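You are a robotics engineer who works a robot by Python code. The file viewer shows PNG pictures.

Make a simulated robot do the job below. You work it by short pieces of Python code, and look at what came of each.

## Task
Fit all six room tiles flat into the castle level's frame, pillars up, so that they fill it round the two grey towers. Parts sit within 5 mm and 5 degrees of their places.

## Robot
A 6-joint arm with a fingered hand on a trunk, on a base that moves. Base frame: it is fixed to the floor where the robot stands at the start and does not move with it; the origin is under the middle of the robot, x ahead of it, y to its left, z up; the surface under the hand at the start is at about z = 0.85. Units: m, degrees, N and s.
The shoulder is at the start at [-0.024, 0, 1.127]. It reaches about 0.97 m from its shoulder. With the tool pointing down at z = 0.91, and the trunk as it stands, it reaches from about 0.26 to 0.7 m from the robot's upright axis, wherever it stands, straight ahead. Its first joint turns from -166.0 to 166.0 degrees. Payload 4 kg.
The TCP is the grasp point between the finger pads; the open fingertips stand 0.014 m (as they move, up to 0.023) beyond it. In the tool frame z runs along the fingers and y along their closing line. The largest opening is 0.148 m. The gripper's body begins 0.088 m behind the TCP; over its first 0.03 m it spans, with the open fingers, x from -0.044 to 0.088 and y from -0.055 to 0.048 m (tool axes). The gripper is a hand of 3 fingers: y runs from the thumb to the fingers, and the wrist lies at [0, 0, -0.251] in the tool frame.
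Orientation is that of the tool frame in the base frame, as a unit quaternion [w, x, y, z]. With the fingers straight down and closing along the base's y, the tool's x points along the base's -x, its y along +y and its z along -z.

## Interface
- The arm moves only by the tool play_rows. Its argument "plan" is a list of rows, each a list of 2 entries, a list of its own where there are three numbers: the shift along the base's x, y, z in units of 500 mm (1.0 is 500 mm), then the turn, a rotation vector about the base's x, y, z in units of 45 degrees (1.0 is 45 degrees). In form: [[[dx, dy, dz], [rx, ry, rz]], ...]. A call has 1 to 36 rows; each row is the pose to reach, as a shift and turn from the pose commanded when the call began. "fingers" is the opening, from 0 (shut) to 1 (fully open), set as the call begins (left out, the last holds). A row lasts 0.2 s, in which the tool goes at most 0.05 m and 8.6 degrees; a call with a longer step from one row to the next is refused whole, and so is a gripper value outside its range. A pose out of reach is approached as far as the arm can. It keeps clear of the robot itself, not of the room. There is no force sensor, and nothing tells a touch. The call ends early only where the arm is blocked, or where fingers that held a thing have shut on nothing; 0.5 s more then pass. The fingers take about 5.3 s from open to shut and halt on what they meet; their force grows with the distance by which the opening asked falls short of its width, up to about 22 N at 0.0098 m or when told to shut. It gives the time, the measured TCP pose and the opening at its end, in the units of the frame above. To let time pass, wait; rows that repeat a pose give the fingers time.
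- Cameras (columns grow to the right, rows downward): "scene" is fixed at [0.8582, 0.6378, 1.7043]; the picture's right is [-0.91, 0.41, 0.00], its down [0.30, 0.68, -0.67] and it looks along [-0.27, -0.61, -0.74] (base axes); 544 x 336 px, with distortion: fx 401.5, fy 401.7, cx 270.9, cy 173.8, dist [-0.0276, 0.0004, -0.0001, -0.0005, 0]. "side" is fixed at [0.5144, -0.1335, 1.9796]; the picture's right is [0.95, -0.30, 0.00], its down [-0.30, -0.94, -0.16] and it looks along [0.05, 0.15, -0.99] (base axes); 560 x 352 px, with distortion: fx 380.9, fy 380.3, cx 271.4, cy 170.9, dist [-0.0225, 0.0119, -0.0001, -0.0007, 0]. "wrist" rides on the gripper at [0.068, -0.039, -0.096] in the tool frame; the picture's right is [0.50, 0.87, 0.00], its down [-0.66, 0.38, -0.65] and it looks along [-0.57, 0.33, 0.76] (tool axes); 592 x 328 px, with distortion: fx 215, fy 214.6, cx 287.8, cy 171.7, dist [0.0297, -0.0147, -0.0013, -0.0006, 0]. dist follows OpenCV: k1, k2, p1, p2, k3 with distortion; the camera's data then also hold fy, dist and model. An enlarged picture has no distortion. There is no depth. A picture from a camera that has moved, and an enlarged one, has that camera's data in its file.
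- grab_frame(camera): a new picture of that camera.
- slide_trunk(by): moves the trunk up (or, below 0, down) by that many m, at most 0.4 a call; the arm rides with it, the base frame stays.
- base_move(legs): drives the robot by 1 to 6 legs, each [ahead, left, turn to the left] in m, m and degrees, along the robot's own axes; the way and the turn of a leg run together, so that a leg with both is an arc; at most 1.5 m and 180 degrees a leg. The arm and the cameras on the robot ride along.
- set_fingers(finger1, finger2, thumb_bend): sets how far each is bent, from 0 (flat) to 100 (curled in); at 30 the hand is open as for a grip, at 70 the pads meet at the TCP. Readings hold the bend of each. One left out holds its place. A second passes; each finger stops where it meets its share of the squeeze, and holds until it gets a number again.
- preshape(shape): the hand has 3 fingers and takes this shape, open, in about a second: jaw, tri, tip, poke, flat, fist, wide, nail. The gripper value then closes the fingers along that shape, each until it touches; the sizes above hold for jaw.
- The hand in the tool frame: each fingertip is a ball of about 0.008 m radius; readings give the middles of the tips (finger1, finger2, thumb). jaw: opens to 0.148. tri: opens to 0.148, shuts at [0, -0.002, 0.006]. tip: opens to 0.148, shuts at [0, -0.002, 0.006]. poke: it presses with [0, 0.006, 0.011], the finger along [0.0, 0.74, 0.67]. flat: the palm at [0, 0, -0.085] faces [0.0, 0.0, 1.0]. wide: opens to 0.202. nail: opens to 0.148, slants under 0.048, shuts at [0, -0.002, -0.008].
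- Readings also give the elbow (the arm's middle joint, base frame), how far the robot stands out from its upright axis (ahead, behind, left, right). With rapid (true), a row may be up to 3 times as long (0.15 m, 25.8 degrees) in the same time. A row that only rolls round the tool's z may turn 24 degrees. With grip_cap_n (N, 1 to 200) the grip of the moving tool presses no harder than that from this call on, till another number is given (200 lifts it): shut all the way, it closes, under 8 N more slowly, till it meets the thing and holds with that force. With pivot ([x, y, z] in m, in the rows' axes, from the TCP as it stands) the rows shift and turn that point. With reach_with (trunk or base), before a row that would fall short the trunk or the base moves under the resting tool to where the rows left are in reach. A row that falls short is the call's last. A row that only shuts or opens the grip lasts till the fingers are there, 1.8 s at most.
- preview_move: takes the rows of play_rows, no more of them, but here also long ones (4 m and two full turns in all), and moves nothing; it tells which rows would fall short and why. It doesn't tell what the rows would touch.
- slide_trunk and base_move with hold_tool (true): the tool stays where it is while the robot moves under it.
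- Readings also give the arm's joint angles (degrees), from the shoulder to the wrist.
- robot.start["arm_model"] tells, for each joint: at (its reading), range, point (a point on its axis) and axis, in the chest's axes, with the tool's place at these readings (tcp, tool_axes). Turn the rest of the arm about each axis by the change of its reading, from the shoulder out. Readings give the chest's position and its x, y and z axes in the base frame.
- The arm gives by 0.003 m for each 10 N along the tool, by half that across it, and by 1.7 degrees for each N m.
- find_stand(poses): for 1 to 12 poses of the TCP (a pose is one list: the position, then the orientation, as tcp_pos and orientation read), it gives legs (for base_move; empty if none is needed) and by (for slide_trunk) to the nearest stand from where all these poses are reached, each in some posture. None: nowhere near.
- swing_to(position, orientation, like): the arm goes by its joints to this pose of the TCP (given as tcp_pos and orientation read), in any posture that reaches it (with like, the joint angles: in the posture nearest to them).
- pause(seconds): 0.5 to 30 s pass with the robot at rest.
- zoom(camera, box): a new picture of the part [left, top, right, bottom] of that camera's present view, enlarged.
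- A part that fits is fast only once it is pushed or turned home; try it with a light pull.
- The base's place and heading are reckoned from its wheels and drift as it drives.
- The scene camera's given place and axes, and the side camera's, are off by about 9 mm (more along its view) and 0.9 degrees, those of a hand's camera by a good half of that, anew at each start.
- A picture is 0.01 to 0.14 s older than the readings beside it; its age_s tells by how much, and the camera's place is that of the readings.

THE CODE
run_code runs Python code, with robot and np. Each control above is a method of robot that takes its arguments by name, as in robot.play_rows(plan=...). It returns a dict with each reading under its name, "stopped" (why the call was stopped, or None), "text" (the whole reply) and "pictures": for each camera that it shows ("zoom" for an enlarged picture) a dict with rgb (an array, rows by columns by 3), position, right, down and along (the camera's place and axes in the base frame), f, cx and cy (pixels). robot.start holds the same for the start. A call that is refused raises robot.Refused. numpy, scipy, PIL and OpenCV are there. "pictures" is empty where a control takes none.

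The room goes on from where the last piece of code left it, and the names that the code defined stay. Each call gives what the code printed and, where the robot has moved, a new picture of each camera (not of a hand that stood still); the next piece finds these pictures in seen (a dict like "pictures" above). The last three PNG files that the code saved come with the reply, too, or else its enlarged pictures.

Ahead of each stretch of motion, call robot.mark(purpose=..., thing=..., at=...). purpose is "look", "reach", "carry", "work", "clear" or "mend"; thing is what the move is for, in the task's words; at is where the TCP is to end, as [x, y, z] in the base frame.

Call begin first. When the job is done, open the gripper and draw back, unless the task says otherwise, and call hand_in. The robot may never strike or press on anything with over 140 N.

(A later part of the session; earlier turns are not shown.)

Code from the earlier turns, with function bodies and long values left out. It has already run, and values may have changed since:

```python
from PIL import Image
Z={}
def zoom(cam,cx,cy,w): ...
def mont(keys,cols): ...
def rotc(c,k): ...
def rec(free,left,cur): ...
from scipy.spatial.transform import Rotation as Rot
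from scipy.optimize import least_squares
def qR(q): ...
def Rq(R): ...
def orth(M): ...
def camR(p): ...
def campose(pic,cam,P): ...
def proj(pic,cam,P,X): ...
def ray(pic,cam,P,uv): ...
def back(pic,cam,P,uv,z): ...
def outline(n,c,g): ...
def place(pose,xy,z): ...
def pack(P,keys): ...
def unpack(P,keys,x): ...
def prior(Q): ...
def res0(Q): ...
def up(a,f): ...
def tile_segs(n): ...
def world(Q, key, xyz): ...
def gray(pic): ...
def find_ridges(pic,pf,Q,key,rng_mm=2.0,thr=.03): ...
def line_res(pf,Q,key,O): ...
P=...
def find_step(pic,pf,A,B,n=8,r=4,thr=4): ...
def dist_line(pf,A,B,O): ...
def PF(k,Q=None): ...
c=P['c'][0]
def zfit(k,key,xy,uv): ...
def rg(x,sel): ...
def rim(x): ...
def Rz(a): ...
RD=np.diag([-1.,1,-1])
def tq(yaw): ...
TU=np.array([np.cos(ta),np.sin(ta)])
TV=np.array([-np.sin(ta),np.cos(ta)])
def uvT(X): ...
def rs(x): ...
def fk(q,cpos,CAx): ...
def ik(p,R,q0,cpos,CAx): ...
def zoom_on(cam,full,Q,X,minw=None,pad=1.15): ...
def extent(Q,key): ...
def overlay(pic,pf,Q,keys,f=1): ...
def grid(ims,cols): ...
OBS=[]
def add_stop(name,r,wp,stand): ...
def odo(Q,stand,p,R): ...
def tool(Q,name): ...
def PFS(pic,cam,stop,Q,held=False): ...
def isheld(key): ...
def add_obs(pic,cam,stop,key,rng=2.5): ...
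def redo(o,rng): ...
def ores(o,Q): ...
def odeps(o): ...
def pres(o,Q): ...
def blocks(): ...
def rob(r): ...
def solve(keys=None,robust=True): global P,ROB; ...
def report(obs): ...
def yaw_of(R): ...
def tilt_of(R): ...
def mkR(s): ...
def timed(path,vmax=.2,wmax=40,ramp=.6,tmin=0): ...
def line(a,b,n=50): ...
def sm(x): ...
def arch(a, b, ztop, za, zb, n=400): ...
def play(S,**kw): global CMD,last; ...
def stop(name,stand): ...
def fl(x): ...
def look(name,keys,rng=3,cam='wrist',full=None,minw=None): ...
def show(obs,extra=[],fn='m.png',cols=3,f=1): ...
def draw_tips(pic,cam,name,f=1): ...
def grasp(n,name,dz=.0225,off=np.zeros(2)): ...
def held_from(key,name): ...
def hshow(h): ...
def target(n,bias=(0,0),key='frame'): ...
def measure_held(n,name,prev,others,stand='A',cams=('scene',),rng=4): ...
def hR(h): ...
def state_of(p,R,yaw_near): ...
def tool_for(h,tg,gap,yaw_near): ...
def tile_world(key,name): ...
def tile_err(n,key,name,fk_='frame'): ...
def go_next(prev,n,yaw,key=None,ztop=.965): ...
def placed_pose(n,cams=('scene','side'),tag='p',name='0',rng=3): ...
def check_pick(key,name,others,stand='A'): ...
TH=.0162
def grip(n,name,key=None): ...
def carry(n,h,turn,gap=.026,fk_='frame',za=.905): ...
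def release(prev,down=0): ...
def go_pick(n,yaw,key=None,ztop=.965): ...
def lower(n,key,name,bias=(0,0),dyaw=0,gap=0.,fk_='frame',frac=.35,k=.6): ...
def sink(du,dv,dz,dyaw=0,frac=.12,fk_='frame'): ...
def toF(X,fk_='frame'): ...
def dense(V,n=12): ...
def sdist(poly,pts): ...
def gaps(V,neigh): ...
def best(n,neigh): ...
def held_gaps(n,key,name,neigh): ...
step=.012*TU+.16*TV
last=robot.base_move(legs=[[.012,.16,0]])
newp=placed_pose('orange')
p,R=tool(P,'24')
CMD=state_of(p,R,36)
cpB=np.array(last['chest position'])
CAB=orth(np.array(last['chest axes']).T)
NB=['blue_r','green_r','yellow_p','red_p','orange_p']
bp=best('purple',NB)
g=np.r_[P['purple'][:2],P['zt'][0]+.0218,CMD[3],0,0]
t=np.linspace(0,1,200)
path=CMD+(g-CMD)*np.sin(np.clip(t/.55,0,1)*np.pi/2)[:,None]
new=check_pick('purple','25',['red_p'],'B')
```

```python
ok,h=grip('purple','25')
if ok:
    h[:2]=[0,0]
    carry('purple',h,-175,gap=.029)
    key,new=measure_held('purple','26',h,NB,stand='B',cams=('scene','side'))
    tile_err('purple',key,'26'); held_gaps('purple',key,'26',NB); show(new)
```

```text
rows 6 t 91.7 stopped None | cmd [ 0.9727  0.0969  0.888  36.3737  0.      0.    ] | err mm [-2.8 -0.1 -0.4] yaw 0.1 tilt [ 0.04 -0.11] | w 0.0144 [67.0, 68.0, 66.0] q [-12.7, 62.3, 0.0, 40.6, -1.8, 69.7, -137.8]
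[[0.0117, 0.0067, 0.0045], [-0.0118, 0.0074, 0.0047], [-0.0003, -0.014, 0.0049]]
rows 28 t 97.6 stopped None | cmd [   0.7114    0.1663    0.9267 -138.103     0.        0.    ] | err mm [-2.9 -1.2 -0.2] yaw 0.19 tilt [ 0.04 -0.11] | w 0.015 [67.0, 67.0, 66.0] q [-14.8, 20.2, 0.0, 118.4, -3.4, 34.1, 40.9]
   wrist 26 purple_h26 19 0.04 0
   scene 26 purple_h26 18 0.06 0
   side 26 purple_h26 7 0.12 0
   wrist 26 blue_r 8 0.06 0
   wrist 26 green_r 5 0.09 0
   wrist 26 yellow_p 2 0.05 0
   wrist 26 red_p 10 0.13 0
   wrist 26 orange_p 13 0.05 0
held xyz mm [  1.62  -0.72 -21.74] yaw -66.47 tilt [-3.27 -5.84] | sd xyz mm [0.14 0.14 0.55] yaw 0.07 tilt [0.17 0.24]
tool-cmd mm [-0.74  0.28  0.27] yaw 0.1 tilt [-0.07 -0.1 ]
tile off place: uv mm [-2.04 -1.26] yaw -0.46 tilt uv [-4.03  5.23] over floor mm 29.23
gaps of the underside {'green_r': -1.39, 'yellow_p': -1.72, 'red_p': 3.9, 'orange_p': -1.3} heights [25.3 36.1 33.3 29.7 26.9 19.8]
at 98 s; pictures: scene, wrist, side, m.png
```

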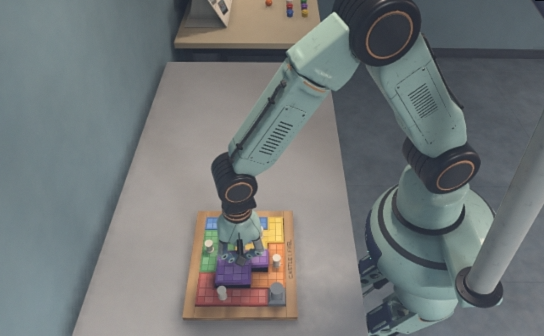

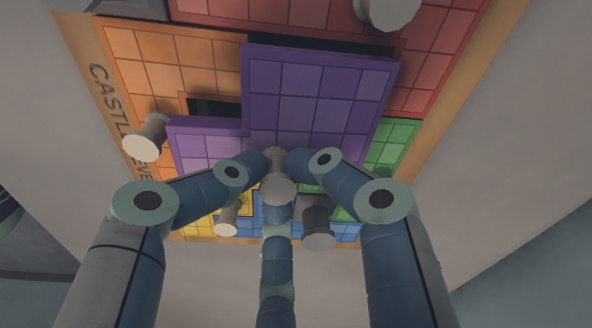

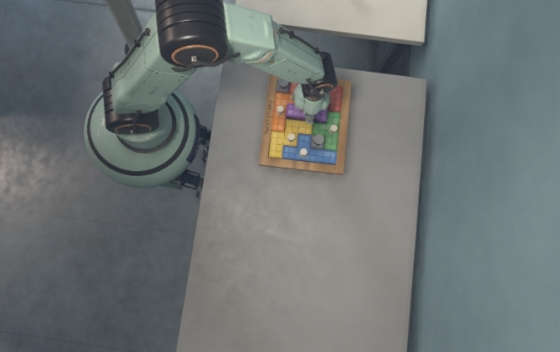

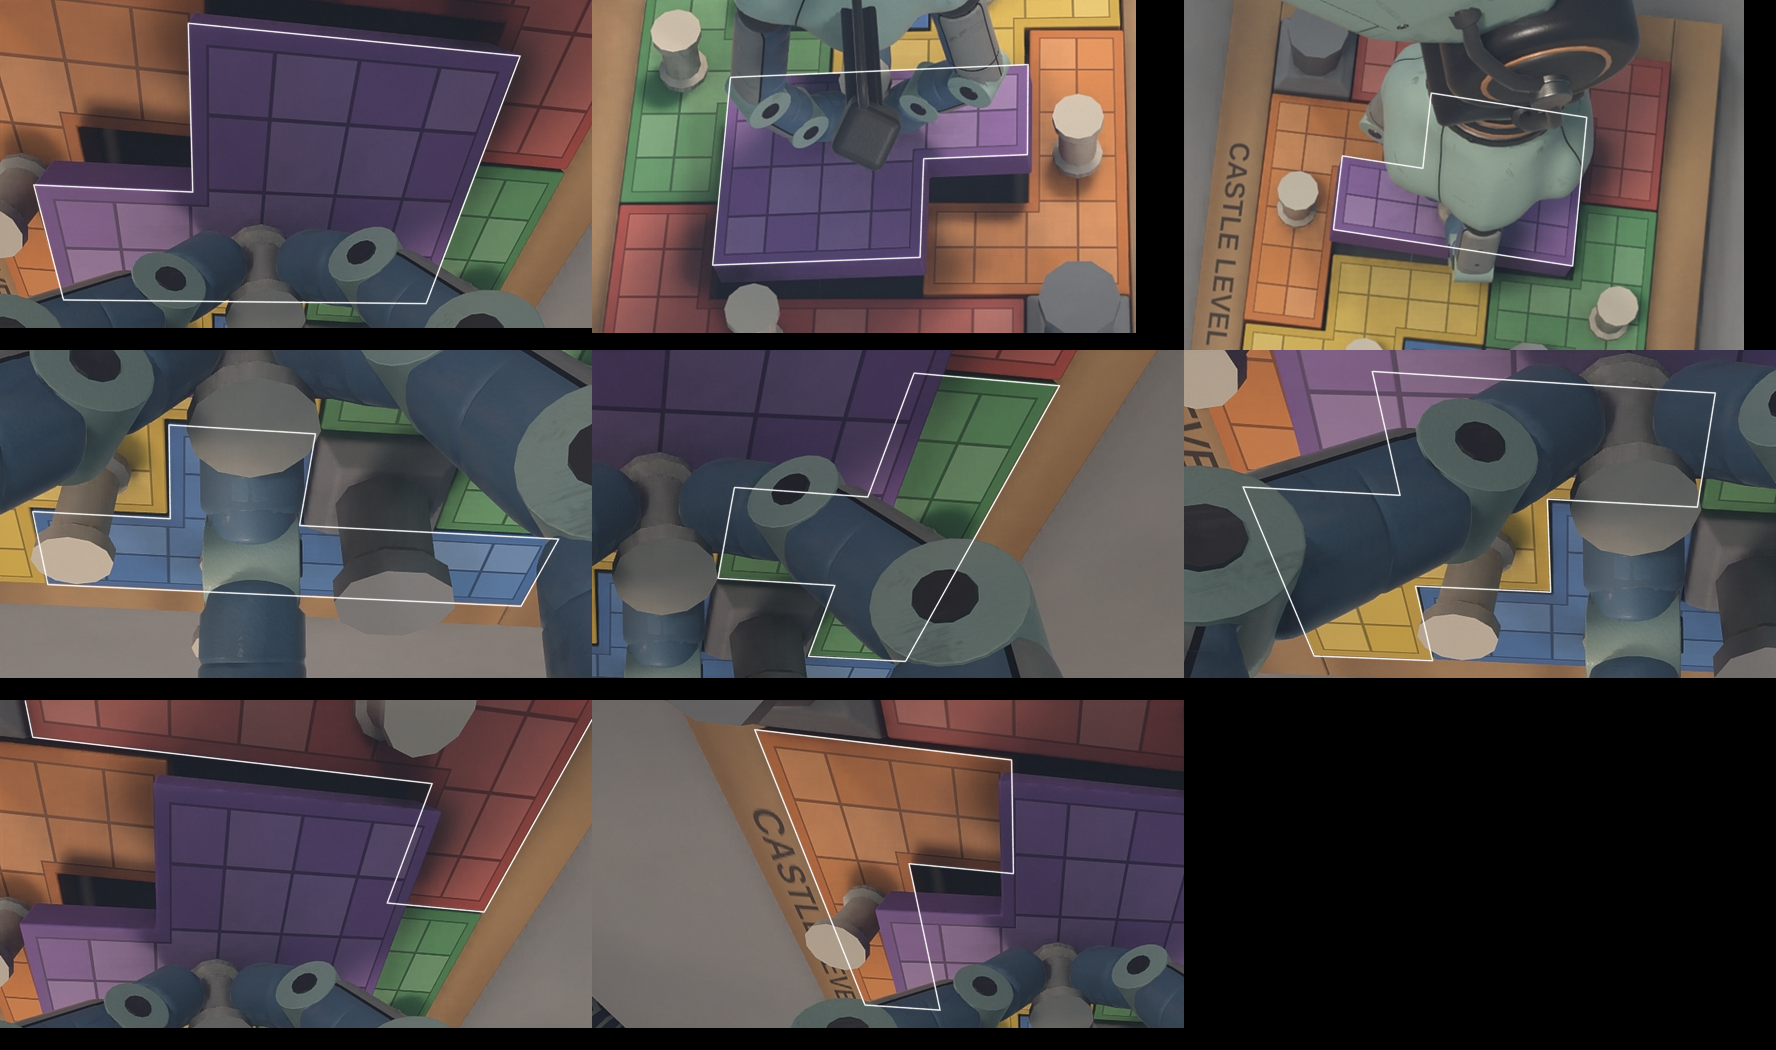

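```python
hk=P[key].copy(); hk[[0,1,4,5]]*=1.08
P['tmp']=hk; lower('purple','tmp','26',bias=bp[:2],dyaw=bp[2],gap=.0205,frac=.7,k=.6); del P['tmp']
key,new=measure_held('purple','27',hk,NB,stand='B',cams=('scene','side'))
tile_err('purple',key,'27'); held_gaps('purple',key,'27',NB); bp=best('purple',NB); show(new[:3])
```

```text
rows 7 t 99.1 stopped None | cmd [   0.7106    0.1663    0.9182 -137.3257    1.733    -6.9632] | err mm [-2.1 -1.5 -0.8] yaw -0.14 tilt [ 1.61 -6.98] | w 0.015 [67.0, 67.0, 66.0] q [-12.8, 18.6, 0.0, 124.2, 3.5, 23.4, 32.4]
   wrist 27 purple_h27 19 0.05 0
   scene 27 purple_h27 20 0.06 0
   side 27 purple_h27 6 0.13 0
   wrist 27 blue_r 9 0.04 0
   wrist 27 green_r 8 0.08 0
   wrist 27 yellow_p 7 0.05 0
   wrist 27 red_p 10 0.09 0
   wrist 27 orange_p 14 0.04 0
held xyz mm [  1.71  -0.79 -21.71] yaw -66.43 tilt [-3.5  -6.03] | sd xyz mm [0.13 0.14 0.55] yaw 0.07 tilt [0.15 0.19]
tool-cmd mm [-0.87 -1.02  0.38] yaw -0.24 tilt [ 1.59 -6.96]
tile off place: uv mm [-0.3  -1.32] yaw 0.03 tilt uv [ 0.17 -0.11] over floor mm 20.75
gaps of the underside {'green_r': 0.37, 'yellow_p': -0.37, 'red_p': 1.44, 'orange_p': 1.55} heights [20.8 20.6 20.7 20.8 20.9 21. ]
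best [-0.3  -0.08  0.31] {'green_r': 1.63, 'yellow_p': 0.92, 'red_p': 1.14, 'orange_p': 1.1}
at 99 s; pictures: scene, wrist, side, m.png
```

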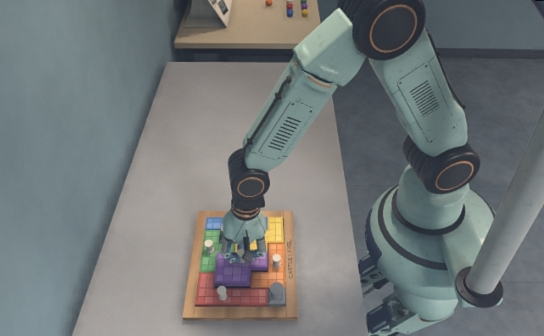

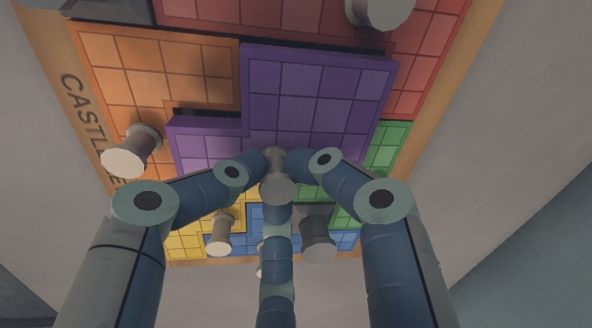

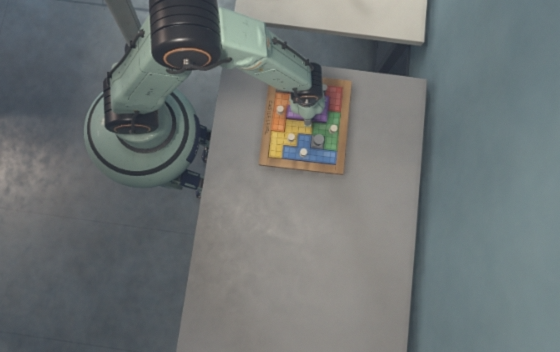

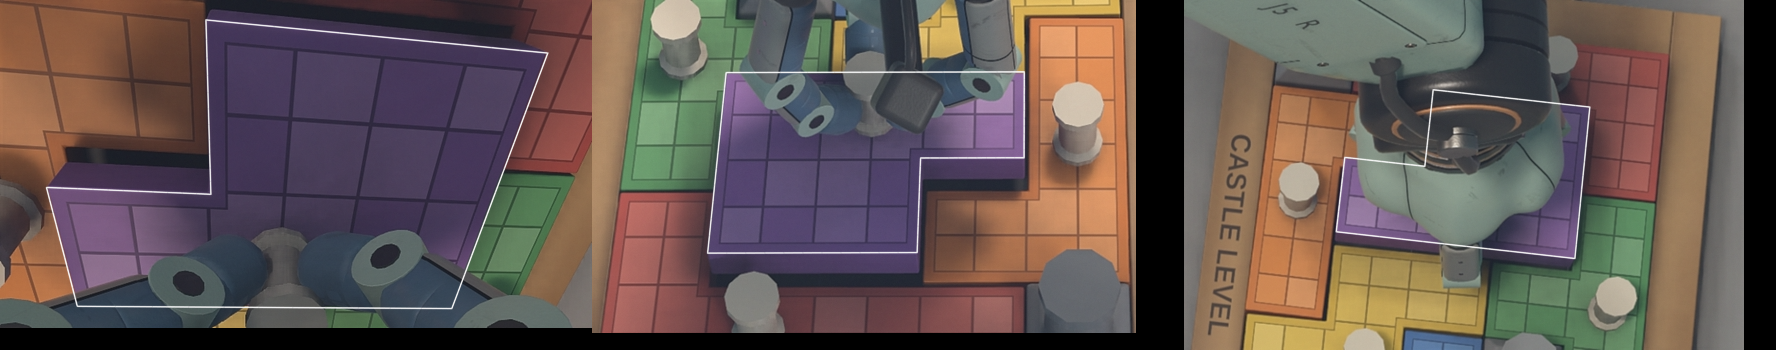

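```python
sink(0,1.35,21.0,frac=.12)
key,new=measure_held('purple','28',P[key],NB,stand='B',cams=('scene','side'))
tile_err('purple',key,'28'); held_gaps('purple',key,'28',NB); show(new[:3])
```

```text
rows 8 t 101.1 stopped None | cmd [   0.7111    0.1675    0.8972 -137.3257    1.733    -6.9632] | err mm [-2.2 -1.   2.1] yaw -0.24 tilt [ 1.61 -6.99] | w 0.0152 [68.0, 66.0, 66.0] q [-13.0, 21.2, 0.0, 124.3, 4.0, 20.7, 32.0]
   wrist 28 purple_h28 6 0.11 2
   scene 28 purple_h28 5 0.67 1
   side 28 purple_h28 3 0.12 0
   wrist 28 blue_r 10 0.11 0
   wrist 28 green_r 9 0.1 0
   wrist 28 yellow_p 12 0.13 0
   wrist 28 red_p 10 0.2 4
   wrist 28 orange_p 11 1.03 5
held xyz mm [ -2.65  -1.5  -26.24] yaw -70.17 tilt [1.63 9.2 ] | sd xyz mm [0.16 0.21 0.74] yaw 0.19 tilt [0.29 0.62]
tool-cmd mm [-0.76 -0.76  2.95] yaw -0.24 tilt [ 1.62 -7.03]
tile off place: uv mm [1.25 4.94] yaw -3.52 tilt uv [ 12.16 -10.92] over floor mm -1.74
gaps of the underside {'green_r': -2.49, 'red_p': -6.81, 'orange_p': -11.52} heights [  5.  -15.7  -7.2  -0.2   8.6  22.4]
at 101 s; pictures: scene, wrist, side, m.png
```

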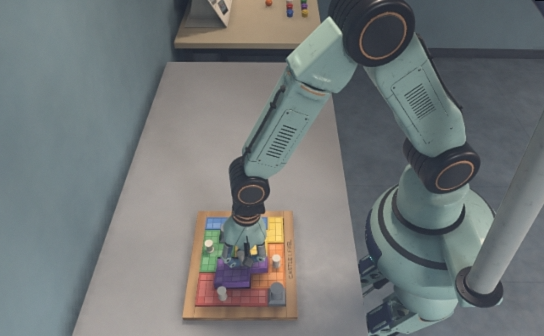

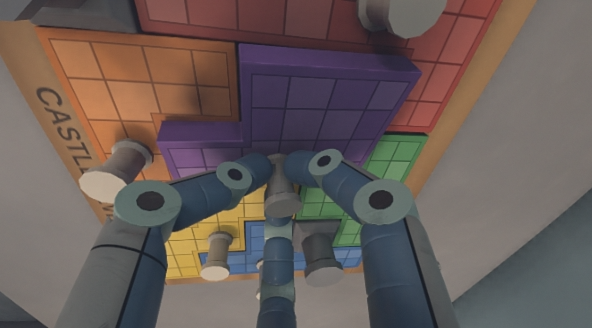

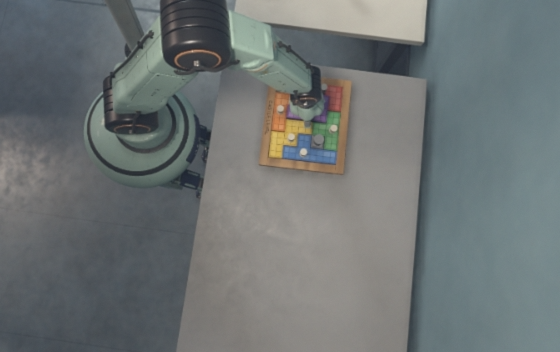

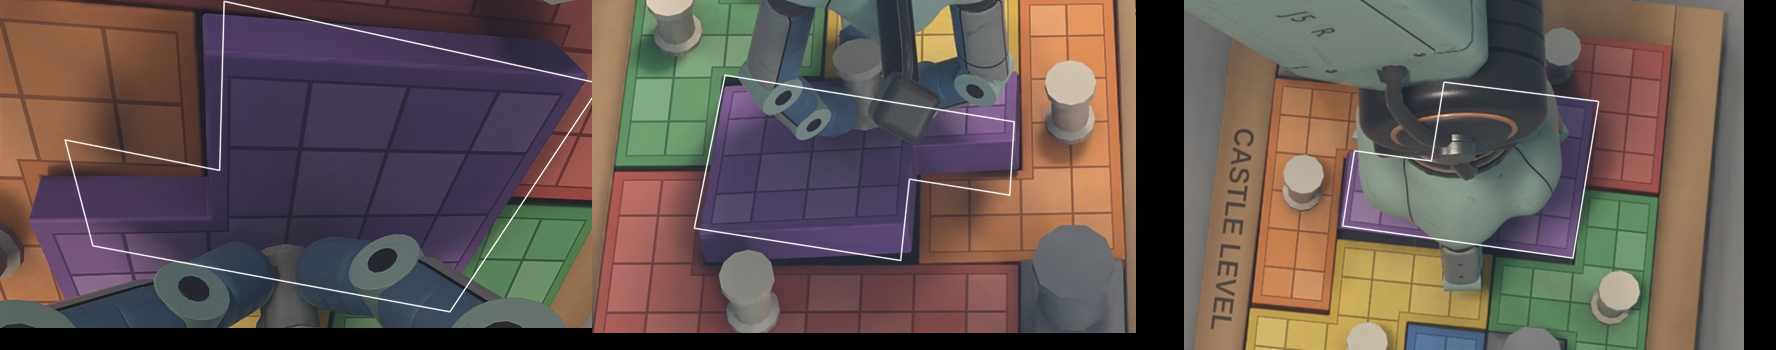

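```python
Z['scene','p28']=zoom('scene',243,272,90); Z['wrist','p28']=zoom('wrist',285,110,330); Z['side','p28']=zoom('side',307,106,94); Z['wrist','p28b']=zoom('wrist',200,130,130)
Image.fromarray(up(grid([Z['scene','p28']['rgb'],Z['wrist','p28']['rgb']],1),2)).save('m.png')
Image.fromarray(up(grid([Z['side','p28']['rgb'],np.clip(Z['wrist','p28b']['rgb']*1.6,0,255).astype(np.uint8)],1),2)).save('m2.png')
print(last['fingertips'])
```

```text
[[0.0113, 0.0063, 0.0048], [-0.013, 0.0078, 0.0056], [0.0, -0.0112, 0.0037]]
at 101 s; pictures: m.png, m2.png
```

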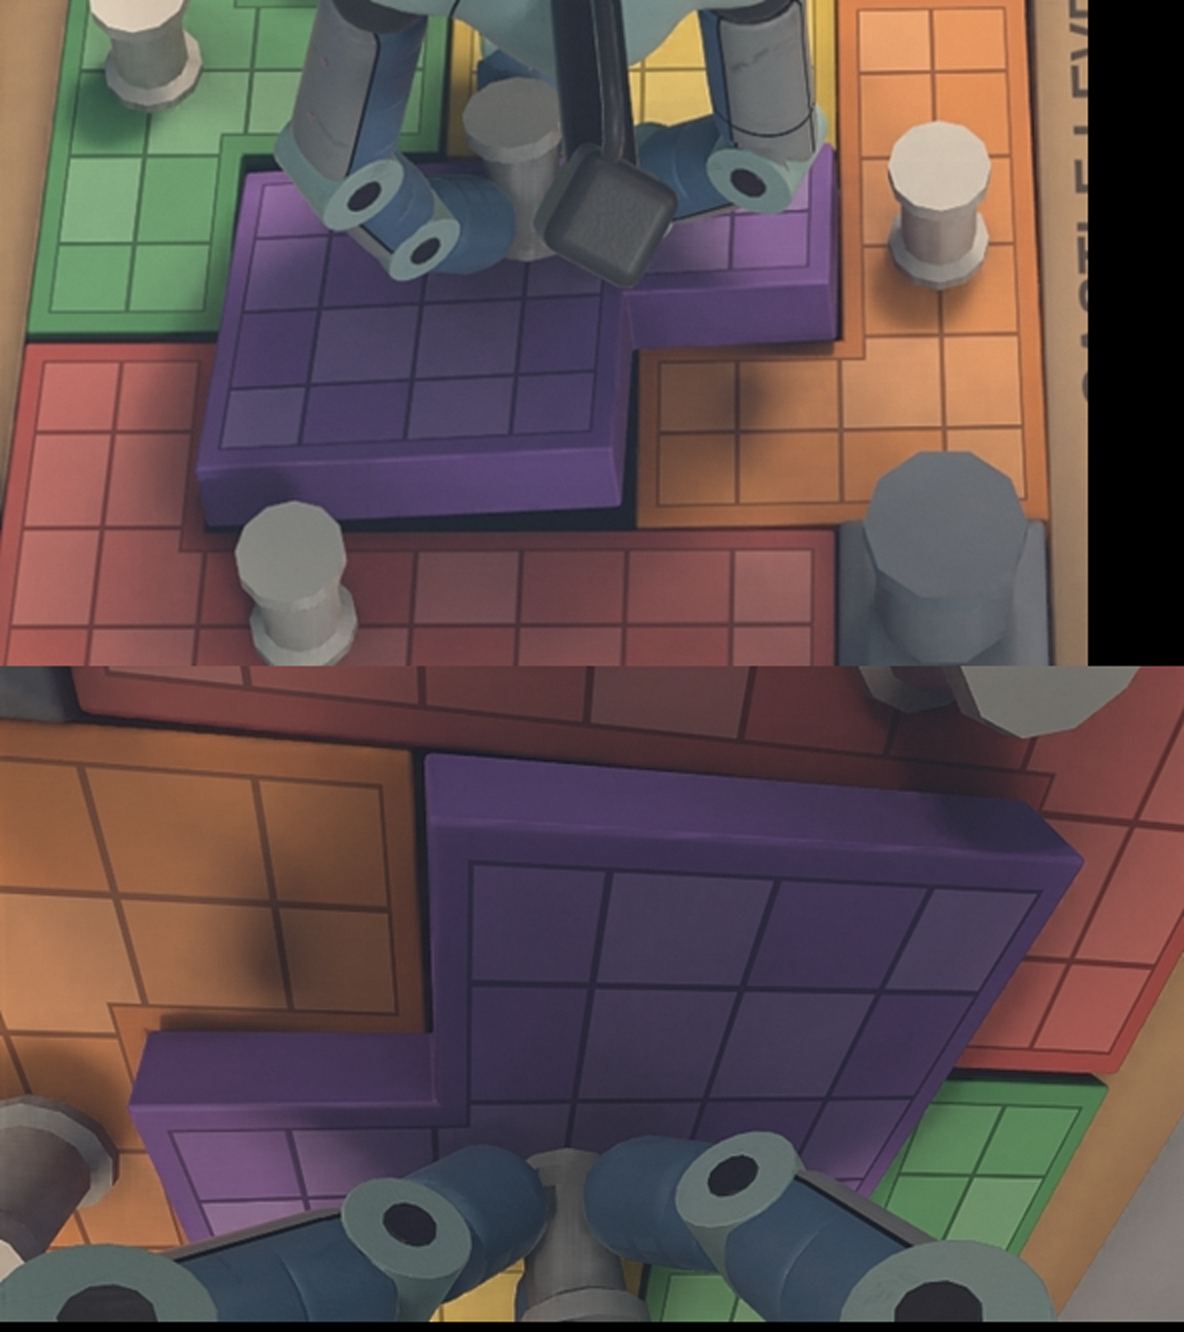

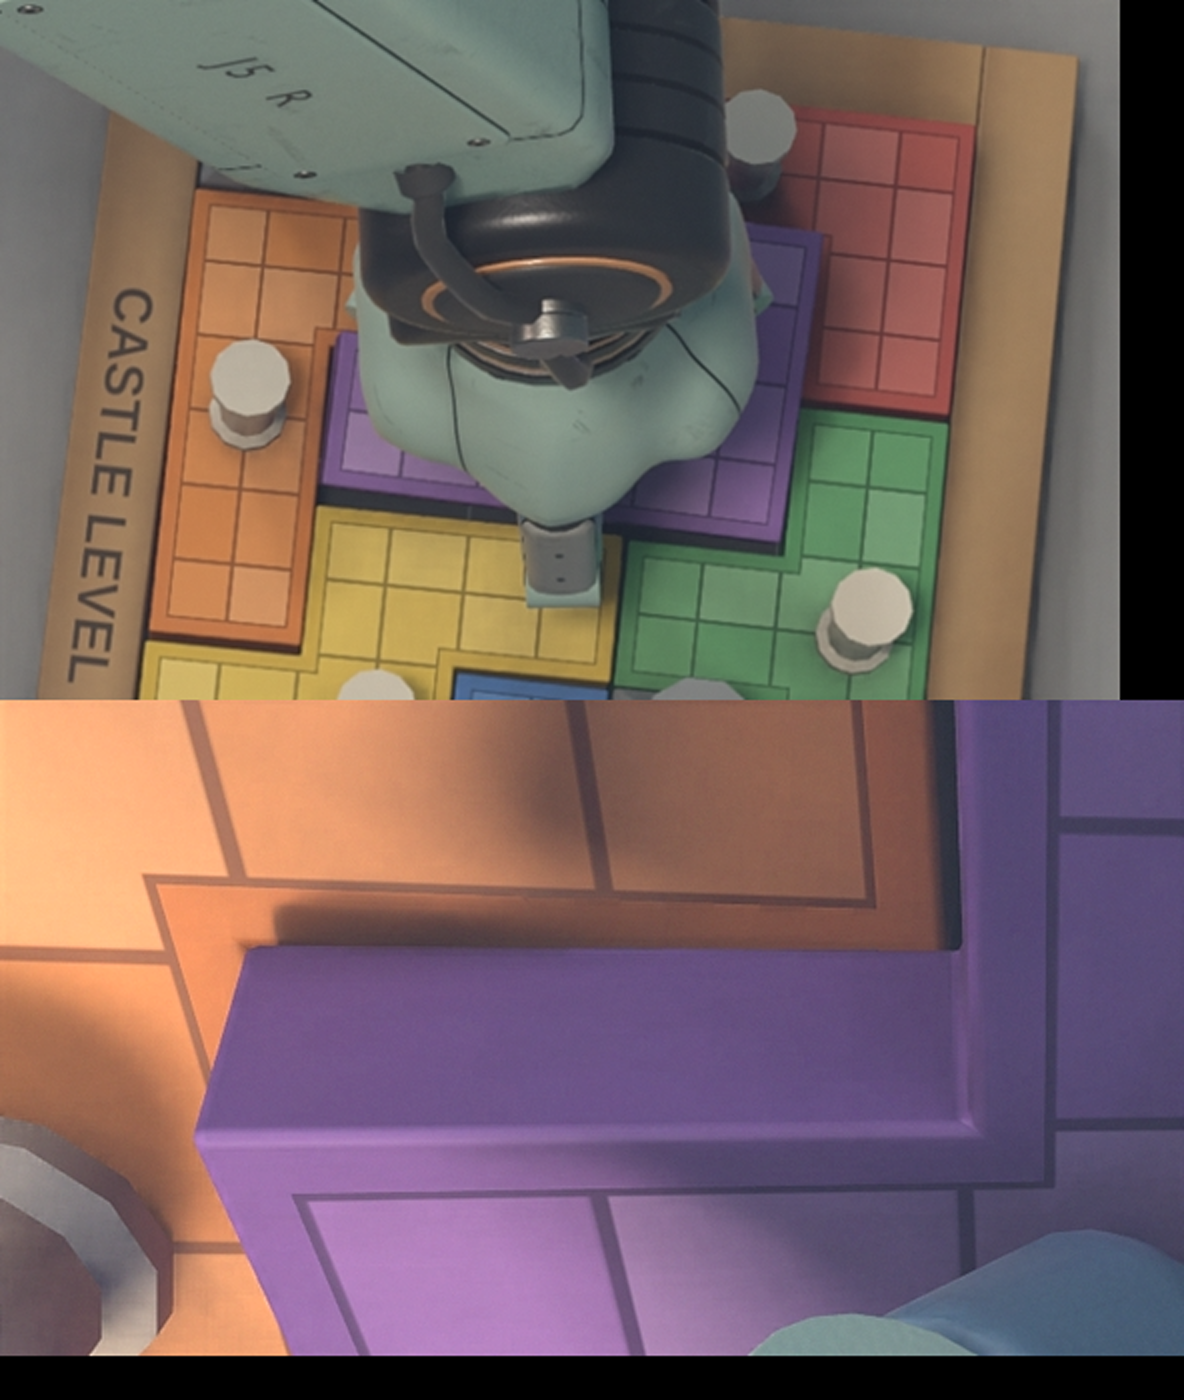

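```python
OBS[:]=[o for o in OBS if o['stop']!='28']
key='purple_h28'
NB2=[]
for k in NB:
    k2=k.split('_')[0]+'_s'; P[k2]=P[k].copy(); NB2.append(k2)
o_=outline('purple',c,.00075)
D=[('scene',{0:(247,173),1:(832,146),2:(833,281),3:(625,292),4:(614,446),5:(197,468)},(0,0)),('wrist',{2:(131,1106),3:(437,1103),4:(428,822),5:(1083,860)},(0,666)),('side',{0:(781,541),1:(322,484),2:(339,333),5:(823,232)},(0,0))]
def rr(x):
    Q=dict(P); Q[key]=x
    return np.concatenate([(PFS(Z[cam,'p28'],cam,'28',Q,True)(world(Q,key,o_[list(d)]))-((np.array(list(d.values()))-off)/2-.25)).ravel() for cam,d,off in D])
s=least_squares(rr,P['purple_h27'],x_scale=.001); P[key]=s.x; print(abs(s.fun).max(),hshow(s.x))
new=[add_obs(Z[cam,'p28'],cam,'28',key,1.5) for cam,_,_ in D]
for cam in('scene','side','wrist'): new+=look('28',NB2,2,cam)
# placed tiles lie flat on the floor unless the pictures say otherwise
_blocks=blocks
def blocks():
    B=_blocks()
    for k in FLAT: B.append(({k,'zf'},lambda Q,k=k:np.r_[(Q[k][3]-Q['zf'][0]-.0161)/.0001,Q[k][4:]/np.radians(.1)]))
    return B
FLAT=list(NB2)
solve([key,'T28']+NB2,robust=False)
for o in new: redo(o,1.2)
solve([key,'T28']+NB2); report(new)
tile_err('purple',key,'28'); held_gaps('purple',key,'28',NB2); print(hshow(P[key]))
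def pshow(k):
    n=k.split('_')[0]; tg=target(n); h=P[k]; F=Rz(-P['frame'][2])
    print(k,'uv mm',(F@np.r_[h[:2]-tg[:2],0]*1000)[:2].round(2),'yaw',np.degrees(h[2]-tg[2]).round(2),'top',((h[3]-P['zf'][0])*1000).round(2),'tilt',np.degrees(h[4:]).round(2))
for a,b in zip(NB,NB2): pshow(a); pshow(b)
p,R=tool(P,'28'); print('tool-cmd',((p-CMD[:3])*1000).round(2))
X,M=tile_world(key,'28'); print('under',toF(X+np.c_[o_,np.full(6,-TH)]@M.T).round(2)); print('top',toF(X+np.c_[o_,np.zeros(6)]@M.T).round(2))
for k in NB2[1:]: print(k,toF(world(P,k,outline(k.split('_')[0],P['c'][0],.00075))).round(2).tolist())
show(new[:3])
```

```text
2.451940947034643 xyz mm [  0.11  -0.26 -16.48] yaw -67.25 tilt [-13.35   6.45]
   scene 28 purple_h28 9 0.05 0
   wrist 28 purple_h28 15 0.04 0
   side 28 purple_h28 3 0.08 0
   scene 28 blue_s 5 0.13 0
   scene 28 green_s 13 0.06 0
   scene 28 yellow_s 14 0.03 0
   scene 28 red_s 24 0.08 0
   scene 28 orange_s 16 0.1 0
   side 28 blue_s 24 0.09 0
   side 28 green_s 18 0.09 0
   side 28 yellow_s 22 0.08 0
   side 28 red_s 12 0.1 0
   side 28 orange_s 14 0.16 0
   wrist 28 blue_s 10 0.09 0
   wrist 28 green_s 9 0.05 0
   wrist 28 yellow_s 12 0.06 0
   wrist 28 red_s 10 0.13 0
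   wrist 28 orange_s 12 0.05 0
tile off place: uv mm [0.49 1.09] yaw -0.08 tilt uv [15.3   4.44] over floor mm 8.5
gaps of the underside {'green_s': 2.09, 'red_s': -1.29, 'orange_s': -1.58} heights [-0.5  8.6 18.8 15.7 26.2 20.2]
xyz mm [  0.18   0.07 -15.76] yaw -67.48 tilt [-13.63   6.07]
blue_r uv mm [ 0.29 -0.27] yaw 0.1 top 16.16 tilt [0.02 0.02]
blue_s uv mm [ 0.31 -0.21] yaw 0.1 top 16.16 tilt [0.02 0.01]
green_r uv mm [-0.03 -0.08] yaw 0.13 top 16.15 tilt [0.05 0.04]
green_s uv mm [-0.02 -0.04] yaw 0.16 top 16.14 tilt [ 0.03 -0.01]
yellow_p uv mm [ 0.57 -0.19] yaw 0.78 top 16.16 tilt [0.04 0.01]
yellow_s uv mm [ 0.56 -0.13] yaw 0.77 top 16.15 tilt [ 0.01 -0.02]
red_p uv mm [-0.22 -0.06] yaw -0.12 top 15.99 tilt [-0.13  0.07]
red_s uv mm [-0.31  0.99] yaw 0.02 top 16.09 tilt [0.03 0.03]
orange_p uv mm [-0.65 -0.3 ] yaw -0.26 top 16.0 tilt [ 0.03 -0.12]
orange_s uv mm [-0.01  0.72] yaw 0.94 top 16.06 tilt [-0.01  0.01]
tool-cmd [-0.72 -0.62  3.01]
under [[158.02 127.54]
 [ 40.26 126.48]
 [ 40.7  163.49]
 [ 80.46 163.85]
 [ 80.92 202.31]
 [158.93 203.01]]
top [[159.25 123.27]
 [ 41.5  122.21]
 [ 41.94 159.22]
 [ 81.69 159.58]
 [ 82.16 198.03]
 [160.16 198.74]]
green_s [[199.29, 159.44], [199.61, 40.81], [161.07, 40.7], [160.96, 80.75], [120.92, 80.64], [120.81, 119.19], [160.86, 119.29], [160.75, 159.34]]
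yellow_s [[80.16, 40.92], [40.12, 40.39], [40.66, 0.34], [2.11, -0.17], [1.06, 78.41], [41.1, 78.95], [40.56, 118.99], [119.14, 120.04], [119.66, 81.5], [79.62, 80.97]]
red_s [[199.16, 240.52], [199.18, 161.93], [160.64, 161.92], [160.63, 201.97], [40.49, 201.94], [40.48, 240.48]]
orange_s [[40.26, 81.88], [1.72, 81.25], [-0.23, 199.87], [78.35, 201.16], [78.98, 162.62], [38.94, 161.96]]
at 101 s; pictures: m.png
```

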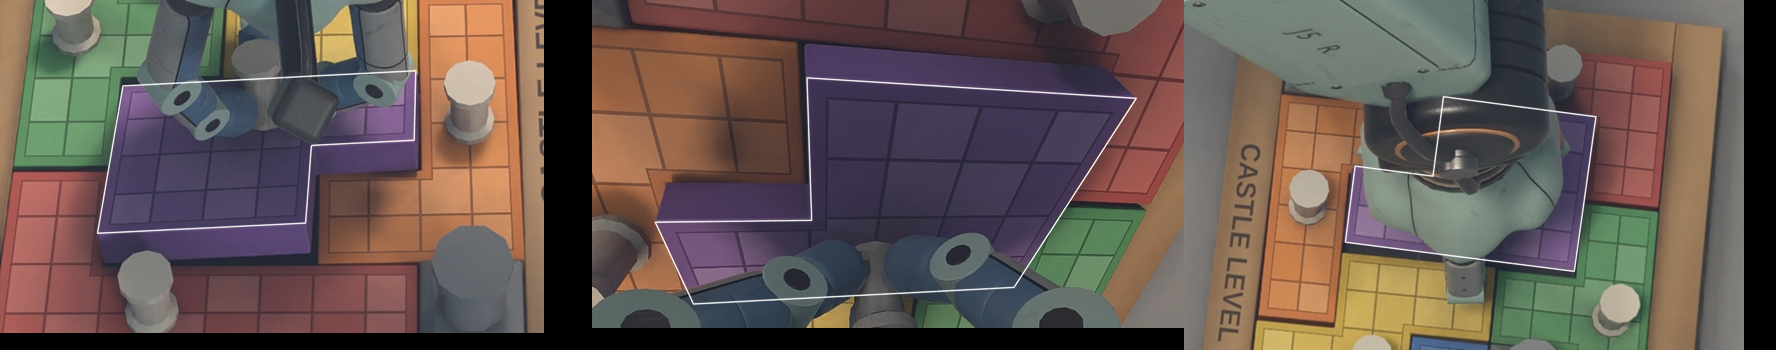

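```python
g=CMD.copy(); g[2]+=.005
robot.mark(purpose='mend',thing='purple room tile',at=fl([*target('purple')[:2],.893]))
play(timed(line(CMD,g),vmax=.015,ramp=.4)); print(last['fingertips'])
def measure_all(name,prev,NBold,tag,rng=3):
    global FLAT
    stop(name,'B'); key='purple_h'+name; P[key]=np.array(prev); NBn=[]
    for k in NBold:
        k2=k.split('_')[0]+'_'+tag; P[k2]=P[k].copy(); NBn.append(k2)
    FLAT=FLAT+NBn; new=[]
    for cam in('wrist','scene','side'): new+=look(name,[key],rng,cam)
    for cam in('scene','side','wrist'): new+=look(name,NBn,3,cam)
    ks=[key,'T'+name]+NBn
    solve(ks,robust=False)
    for o in new: redo(o,2.5)
    solve(ks)
    for o in new: redo(o,1.2)
    solve(ks); report(new[:3]); print([len(o['O']) for o in new[3:]],max(np.median(abs(ores(o,P))) for o in new if len(o['O'])).round(2))
    print('held',hshow(P[key])); tile_err('purple',key,name); held_gaps('purple',key,name,NBn)
    for k in NBn: pshow(k)
    p,R=tool(P,name); print('tool-cmd',((p-CMD[:3])*1000).round(2))
    show(new[:3]); return key,NBn
key,NB3=measure_all('29',P['purple_h28'],NB2,'t')
```

```text
rows 4 t 102.0 stopped None | cmd [   0.7111    0.1675    0.9022 -137.3257    1.733    -6.9632] | err mm [-1.8 -1.7 -0.6] yaw -0.14 tilt [ 1.72 -6.94] | w 0.0152 [68.0, 66.0, 66.0] q [-12.9, 20.9, 0.0, 124.2, 3.9, 21.1, 32.1]
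[[0.0113, 0.0063, 0.0048], [-0.0125, 0.008, 0.0051], [-0.0001, -0.0124, 0.0051]]
   wrist 29 purple_h29 18 0.08 0
   scene 29 purple_h29 13 0.04 0
   side 29 purple_h29 3 0.13 0
[5, 13, 14, 24, 16, 24, 18, 22, 12, 14, 10, 9, 12, 10, 13] 0.14
held xyz mm [  0.33  -0.53 -16.25] yaw -67.81 tilt [-12.46   3.68]
tile off place: uv mm [0.37 1.26] yaw -0.54 tilt uv [12.66  4.37] over floor mm 9.95
gaps of the underside {'green_t': 2.1, 'red_t': -0.91, 'orange_t': -1.87} heights [ 1.6 10.8 19.2 16.1 24.8 18.7]
blue_t uv mm [ 0.31 -0.2 ] yaw 0.1 top 16.15 tilt [0.02 0.01]
green_t uv mm [-0.02 -0.03] yaw 0.15 top 16.16 tilt [ 0.05 -0.01]
yellow_t uv mm [ 0.56 -0.13] yaw 0.78 top 16.15 tilt [ 0.02 -0.03]
red_t uv mm [-0.28  1.  ] yaw 0.03 top 16.13 tilt [0.01 0.  ]
orange_t uv mm [-0.14  0.71] yaw 0.85 top 16.05 tilt [-0.   -0.01]
tool-cmd [-0.28 -0.77 -0.  ]
at 102 s; pictures: scene, wrist, side, m.png
```

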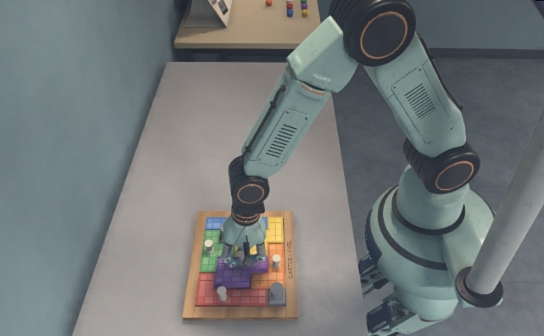

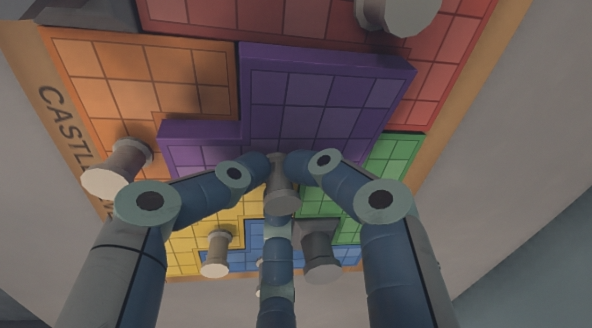

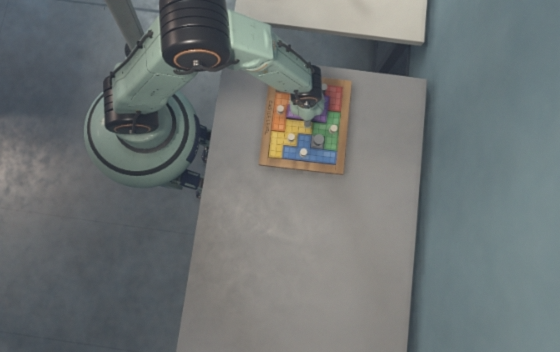

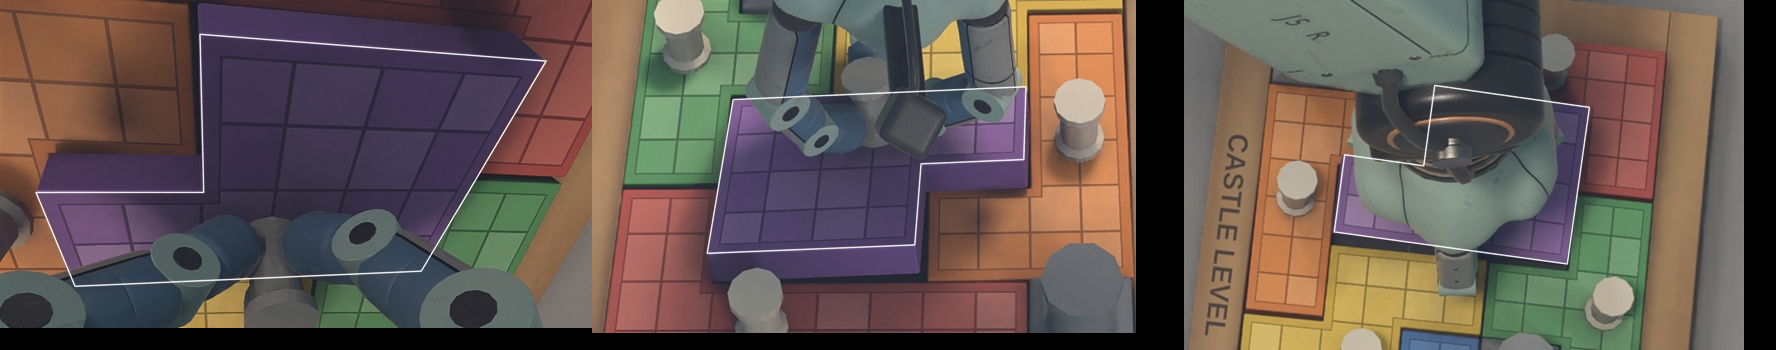

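```python
bp=best('purple',NB3)
hk=P['purple_h29']+.6*(P['purple_h29']-P['purple_h28'])
p,R=tool(P,'29'); tg=target('purple',bp[:2]); tg[2]+=np.radians(bp[2])
g=tool_for(hk,tg,.020,CMD[3])+.5*(CMD-state_of(p,R,CMD[3])); print(g,ik(g[:3],mkR(g),last['joint angles'],cpB,CAB))
play(timed(line(CMD,g),vmax=.015,wmax=10,ramp=.6)); print(last['fingertips'])
key,NB4=measure_all('30',hk,NB3,'u',4)
```

```text
best [-0.12  0.6   0.39] {'green_t': 1.42, 'yellow_t': 1.57, 'red_t': 1.51, 'orange_t': 1.36}
[   0.7107    0.1699    0.9124 -135.5086   -9.9526   -6.6125] (array([-20.7444,  19.8578,   0.    , 124.9004, -31.0356,  23.9273,  69.4096]), np.float64(3.708281256759205e-12))
rows 9 t 104.3 stopped None | cmd [   0.7107    0.1699    0.9124 -135.5086   -9.9526   -6.6125] | err mm [-2.2  0.1 -0.2] yaw 0.07 tilt [-9.96 -6.67] | w 0.0154 [67.0, 69.0, 66.0] q [-20.8, 19.7, 0.0, 125.5, -31.8, 23.6, 70.2]
[[0.0123, 0.0079, 0.0052], [-0.0104, 0.0058, 0.0044], [-0.0005, -0.0139, 0.005]]
   wrist 30 purple_h30 16 0.08 0
   scene 30 purple_h30 16 0.05 0
   side 30 purple_h30 14 0.08 0
[6, 14, 10, 24, 13, 24, 18, 24, 12, 13, 9, 6, 4, 9, 14] 0.15
held xyz mm [  0.57  -0.94 -16.87] yaw -66.22 tilt [-3.12 -9.64]
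tile off place: uv mm [-1.52  0.74] yaw 1.2 tilt uv [-14.34  -3.54] over floor mm 19.16
gaps of the underside {'green_u': -0.38, 'yellow_u': -2.31, 'red_u': 2.25, 'orange_u': 1.2} heights [27.8 21.2 11.6 13.8  3.9  8.2]
blue_u uv mm [ 0.32 -0.2 ] yaw 0.1 top 16.14 tilt [0.02 0.  ]
green_u uv mm [-0.01 -0.03] yaw 0.15 top 16.18 tilt [ 0.04 -0.02]
yellow_u uv mm [ 0.56 -0.1 ] yaw 0.79 top 16.11 tilt [-0.    0.03]
red_u uv mm [-0.26  1.01] yaw 0.03 top 16.14 tilt [0.01 0.  ]
orange_u uv mm [-0.86  0.93] yaw 0.14 top 16.04 tilt [0. 0.]
tool-cmd [-1.25  0.47 -0.52]
at 104 s; pictures: scene, wrist, side, m.png
```

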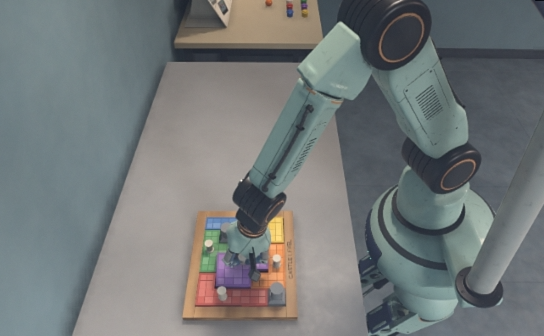

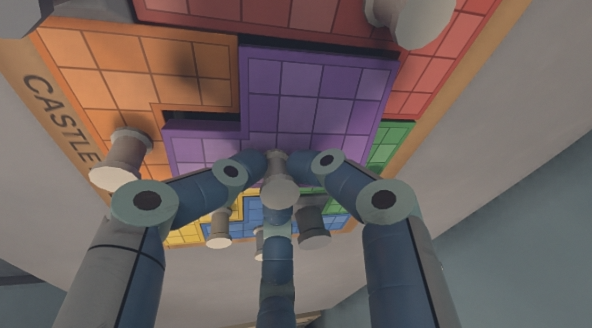

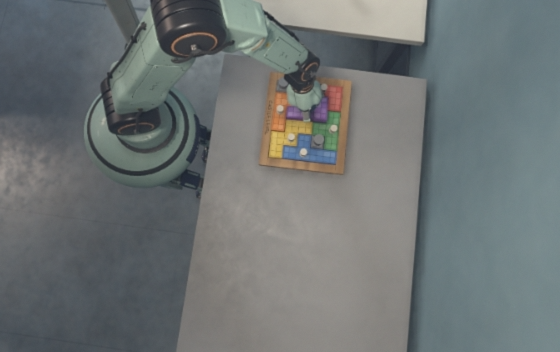

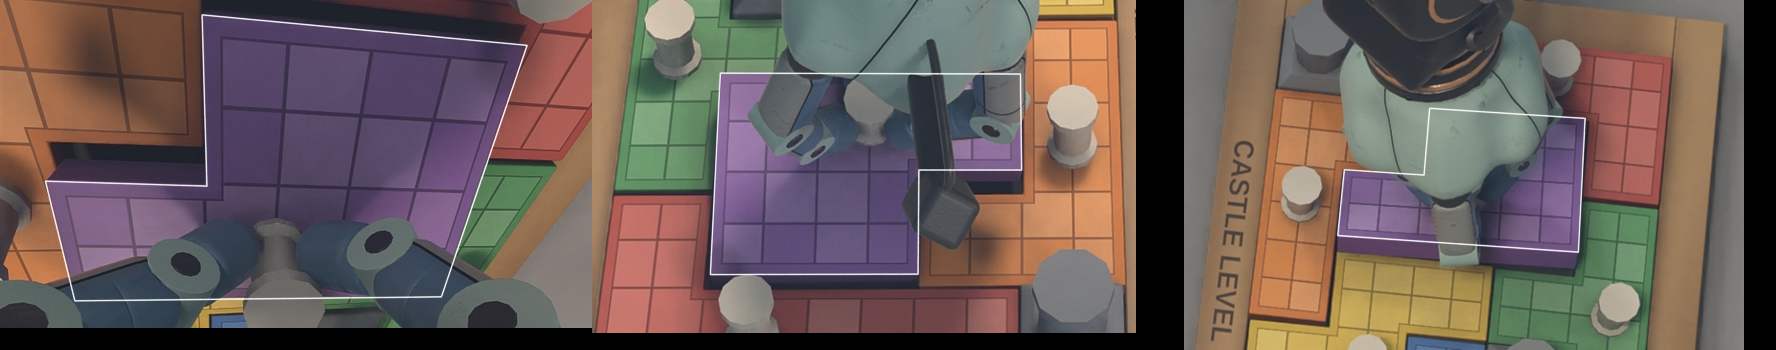

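```python
bp=best('purple',NB4)
def tool_for2(h,bias,dyaw,gap,tu,tv):
    tg=target('purple',bias); F=Rz(P['frame'][2])
    Mt=Rot.from_rotvec(F@np.radians([tu,tv,0])).as_matrix()@Rz(tg[2]+np.radians(dyaw))
    X=np.r_[tg[:2],P['zf'][0]+gap]+Mt@[0,0,TH]; M=Mt@hR(h).T
    return state_of(X-M@h[[0,1,3]],M@RD,CMD[3])
hk=P[key].copy()
g=tool_for2(hk,(bp[0],bp[1]+.2),bp[2],.0168,-4.5,0); g[:3]+=[.0007,.0004,0]
print(g,ik(g[:3],mkR(g),last['joint angles'],cpB,CAB))
play(timed(line(CMD,g),vmax=.015,wmax=8,ramp=.6)); print(last['fingertips'])
key,NB5=measure_all('31',hk,NB4,'v',4)
```

```text
best [-0.55  0.77  0.08] {'green_u': 1.91, 'yellow_u': 1.6, 'red_u': 1.67, 'orange_u': 1.79}
[   0.7114    0.1687    0.9096 -137.4584    0.0961   -7.3928] (array([-14.2408,  19.7986,   0.    , 124.3328,  -1.0887,  21.3539,  37.9183]), np.float64(1.887894733934003e-12))
rows 10 t 106.8 stopped None | cmd [   0.7114    0.1687    0.9096 -137.4584    0.0961   -7.3928] | err mm [-3.  -1.6 -0.1] yaw 0.14 tilt [-0.12 -7.54] | w 0.0149 [67.0, 69.0, 66.0] q [-14.2, 19.6, 0.0, 125.0, -1.6, 20.8, 38.0]
[[0.0119, 0.0064, 0.0048], [-0.0104, 0.0058, 0.0044], [-0.0001, -0.014, 0.0063]]
   wrist 31 purple_h31 17 0.05 0
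   scene 31 purple_h31 17 0.05 0
   side 31 purple_h31 6 0.13 0
[5, 13, 12, 24, 15, 24, 18, 23, 12, 14, 9, 8, 12, 11, 13] 0.13
held xyz mm [  0.71  -1.04 -16.98] yaw -64.48 tilt [-0.37 -9.65]
tile off place: uv mm [-0.8   1.37] yaw 1.83 tilt uv [-5.79 -2.72] over floor mm 16.36
gaps of the underside {'green_v': 0.99, 'yellow_v': -0.3, 'red_v': 1.1, 'orange_v': 0.76} heights [21.  15.8 11.9 13.6  9.5 13. ]
blue_v uv mm [ 0.31 -0.2 ] yaw 0.1 top 16.14 tilt [0.02 0.01]
green_v uv mm [-0.01 -0.04] yaw 0.15 top 16.18 tilt [ 0.04 -0.02]
yellow_v uv mm [ 0.56 -0.12] yaw 0.78 top 16.14 tilt [ 0.02 -0.01]
red_v uv mm [-0.25  1.01] yaw 0.03 top 16.13 tilt [0.01 0.  ]
orange_v uv mm [-0.86  0.93] yaw 0.15 top 16.05 tilt [ 0.01 -0.01]
tool-cmd [-1.16 -1.   -0.27]
at 107 s; pictures: scene, wrist, side, m.png
```

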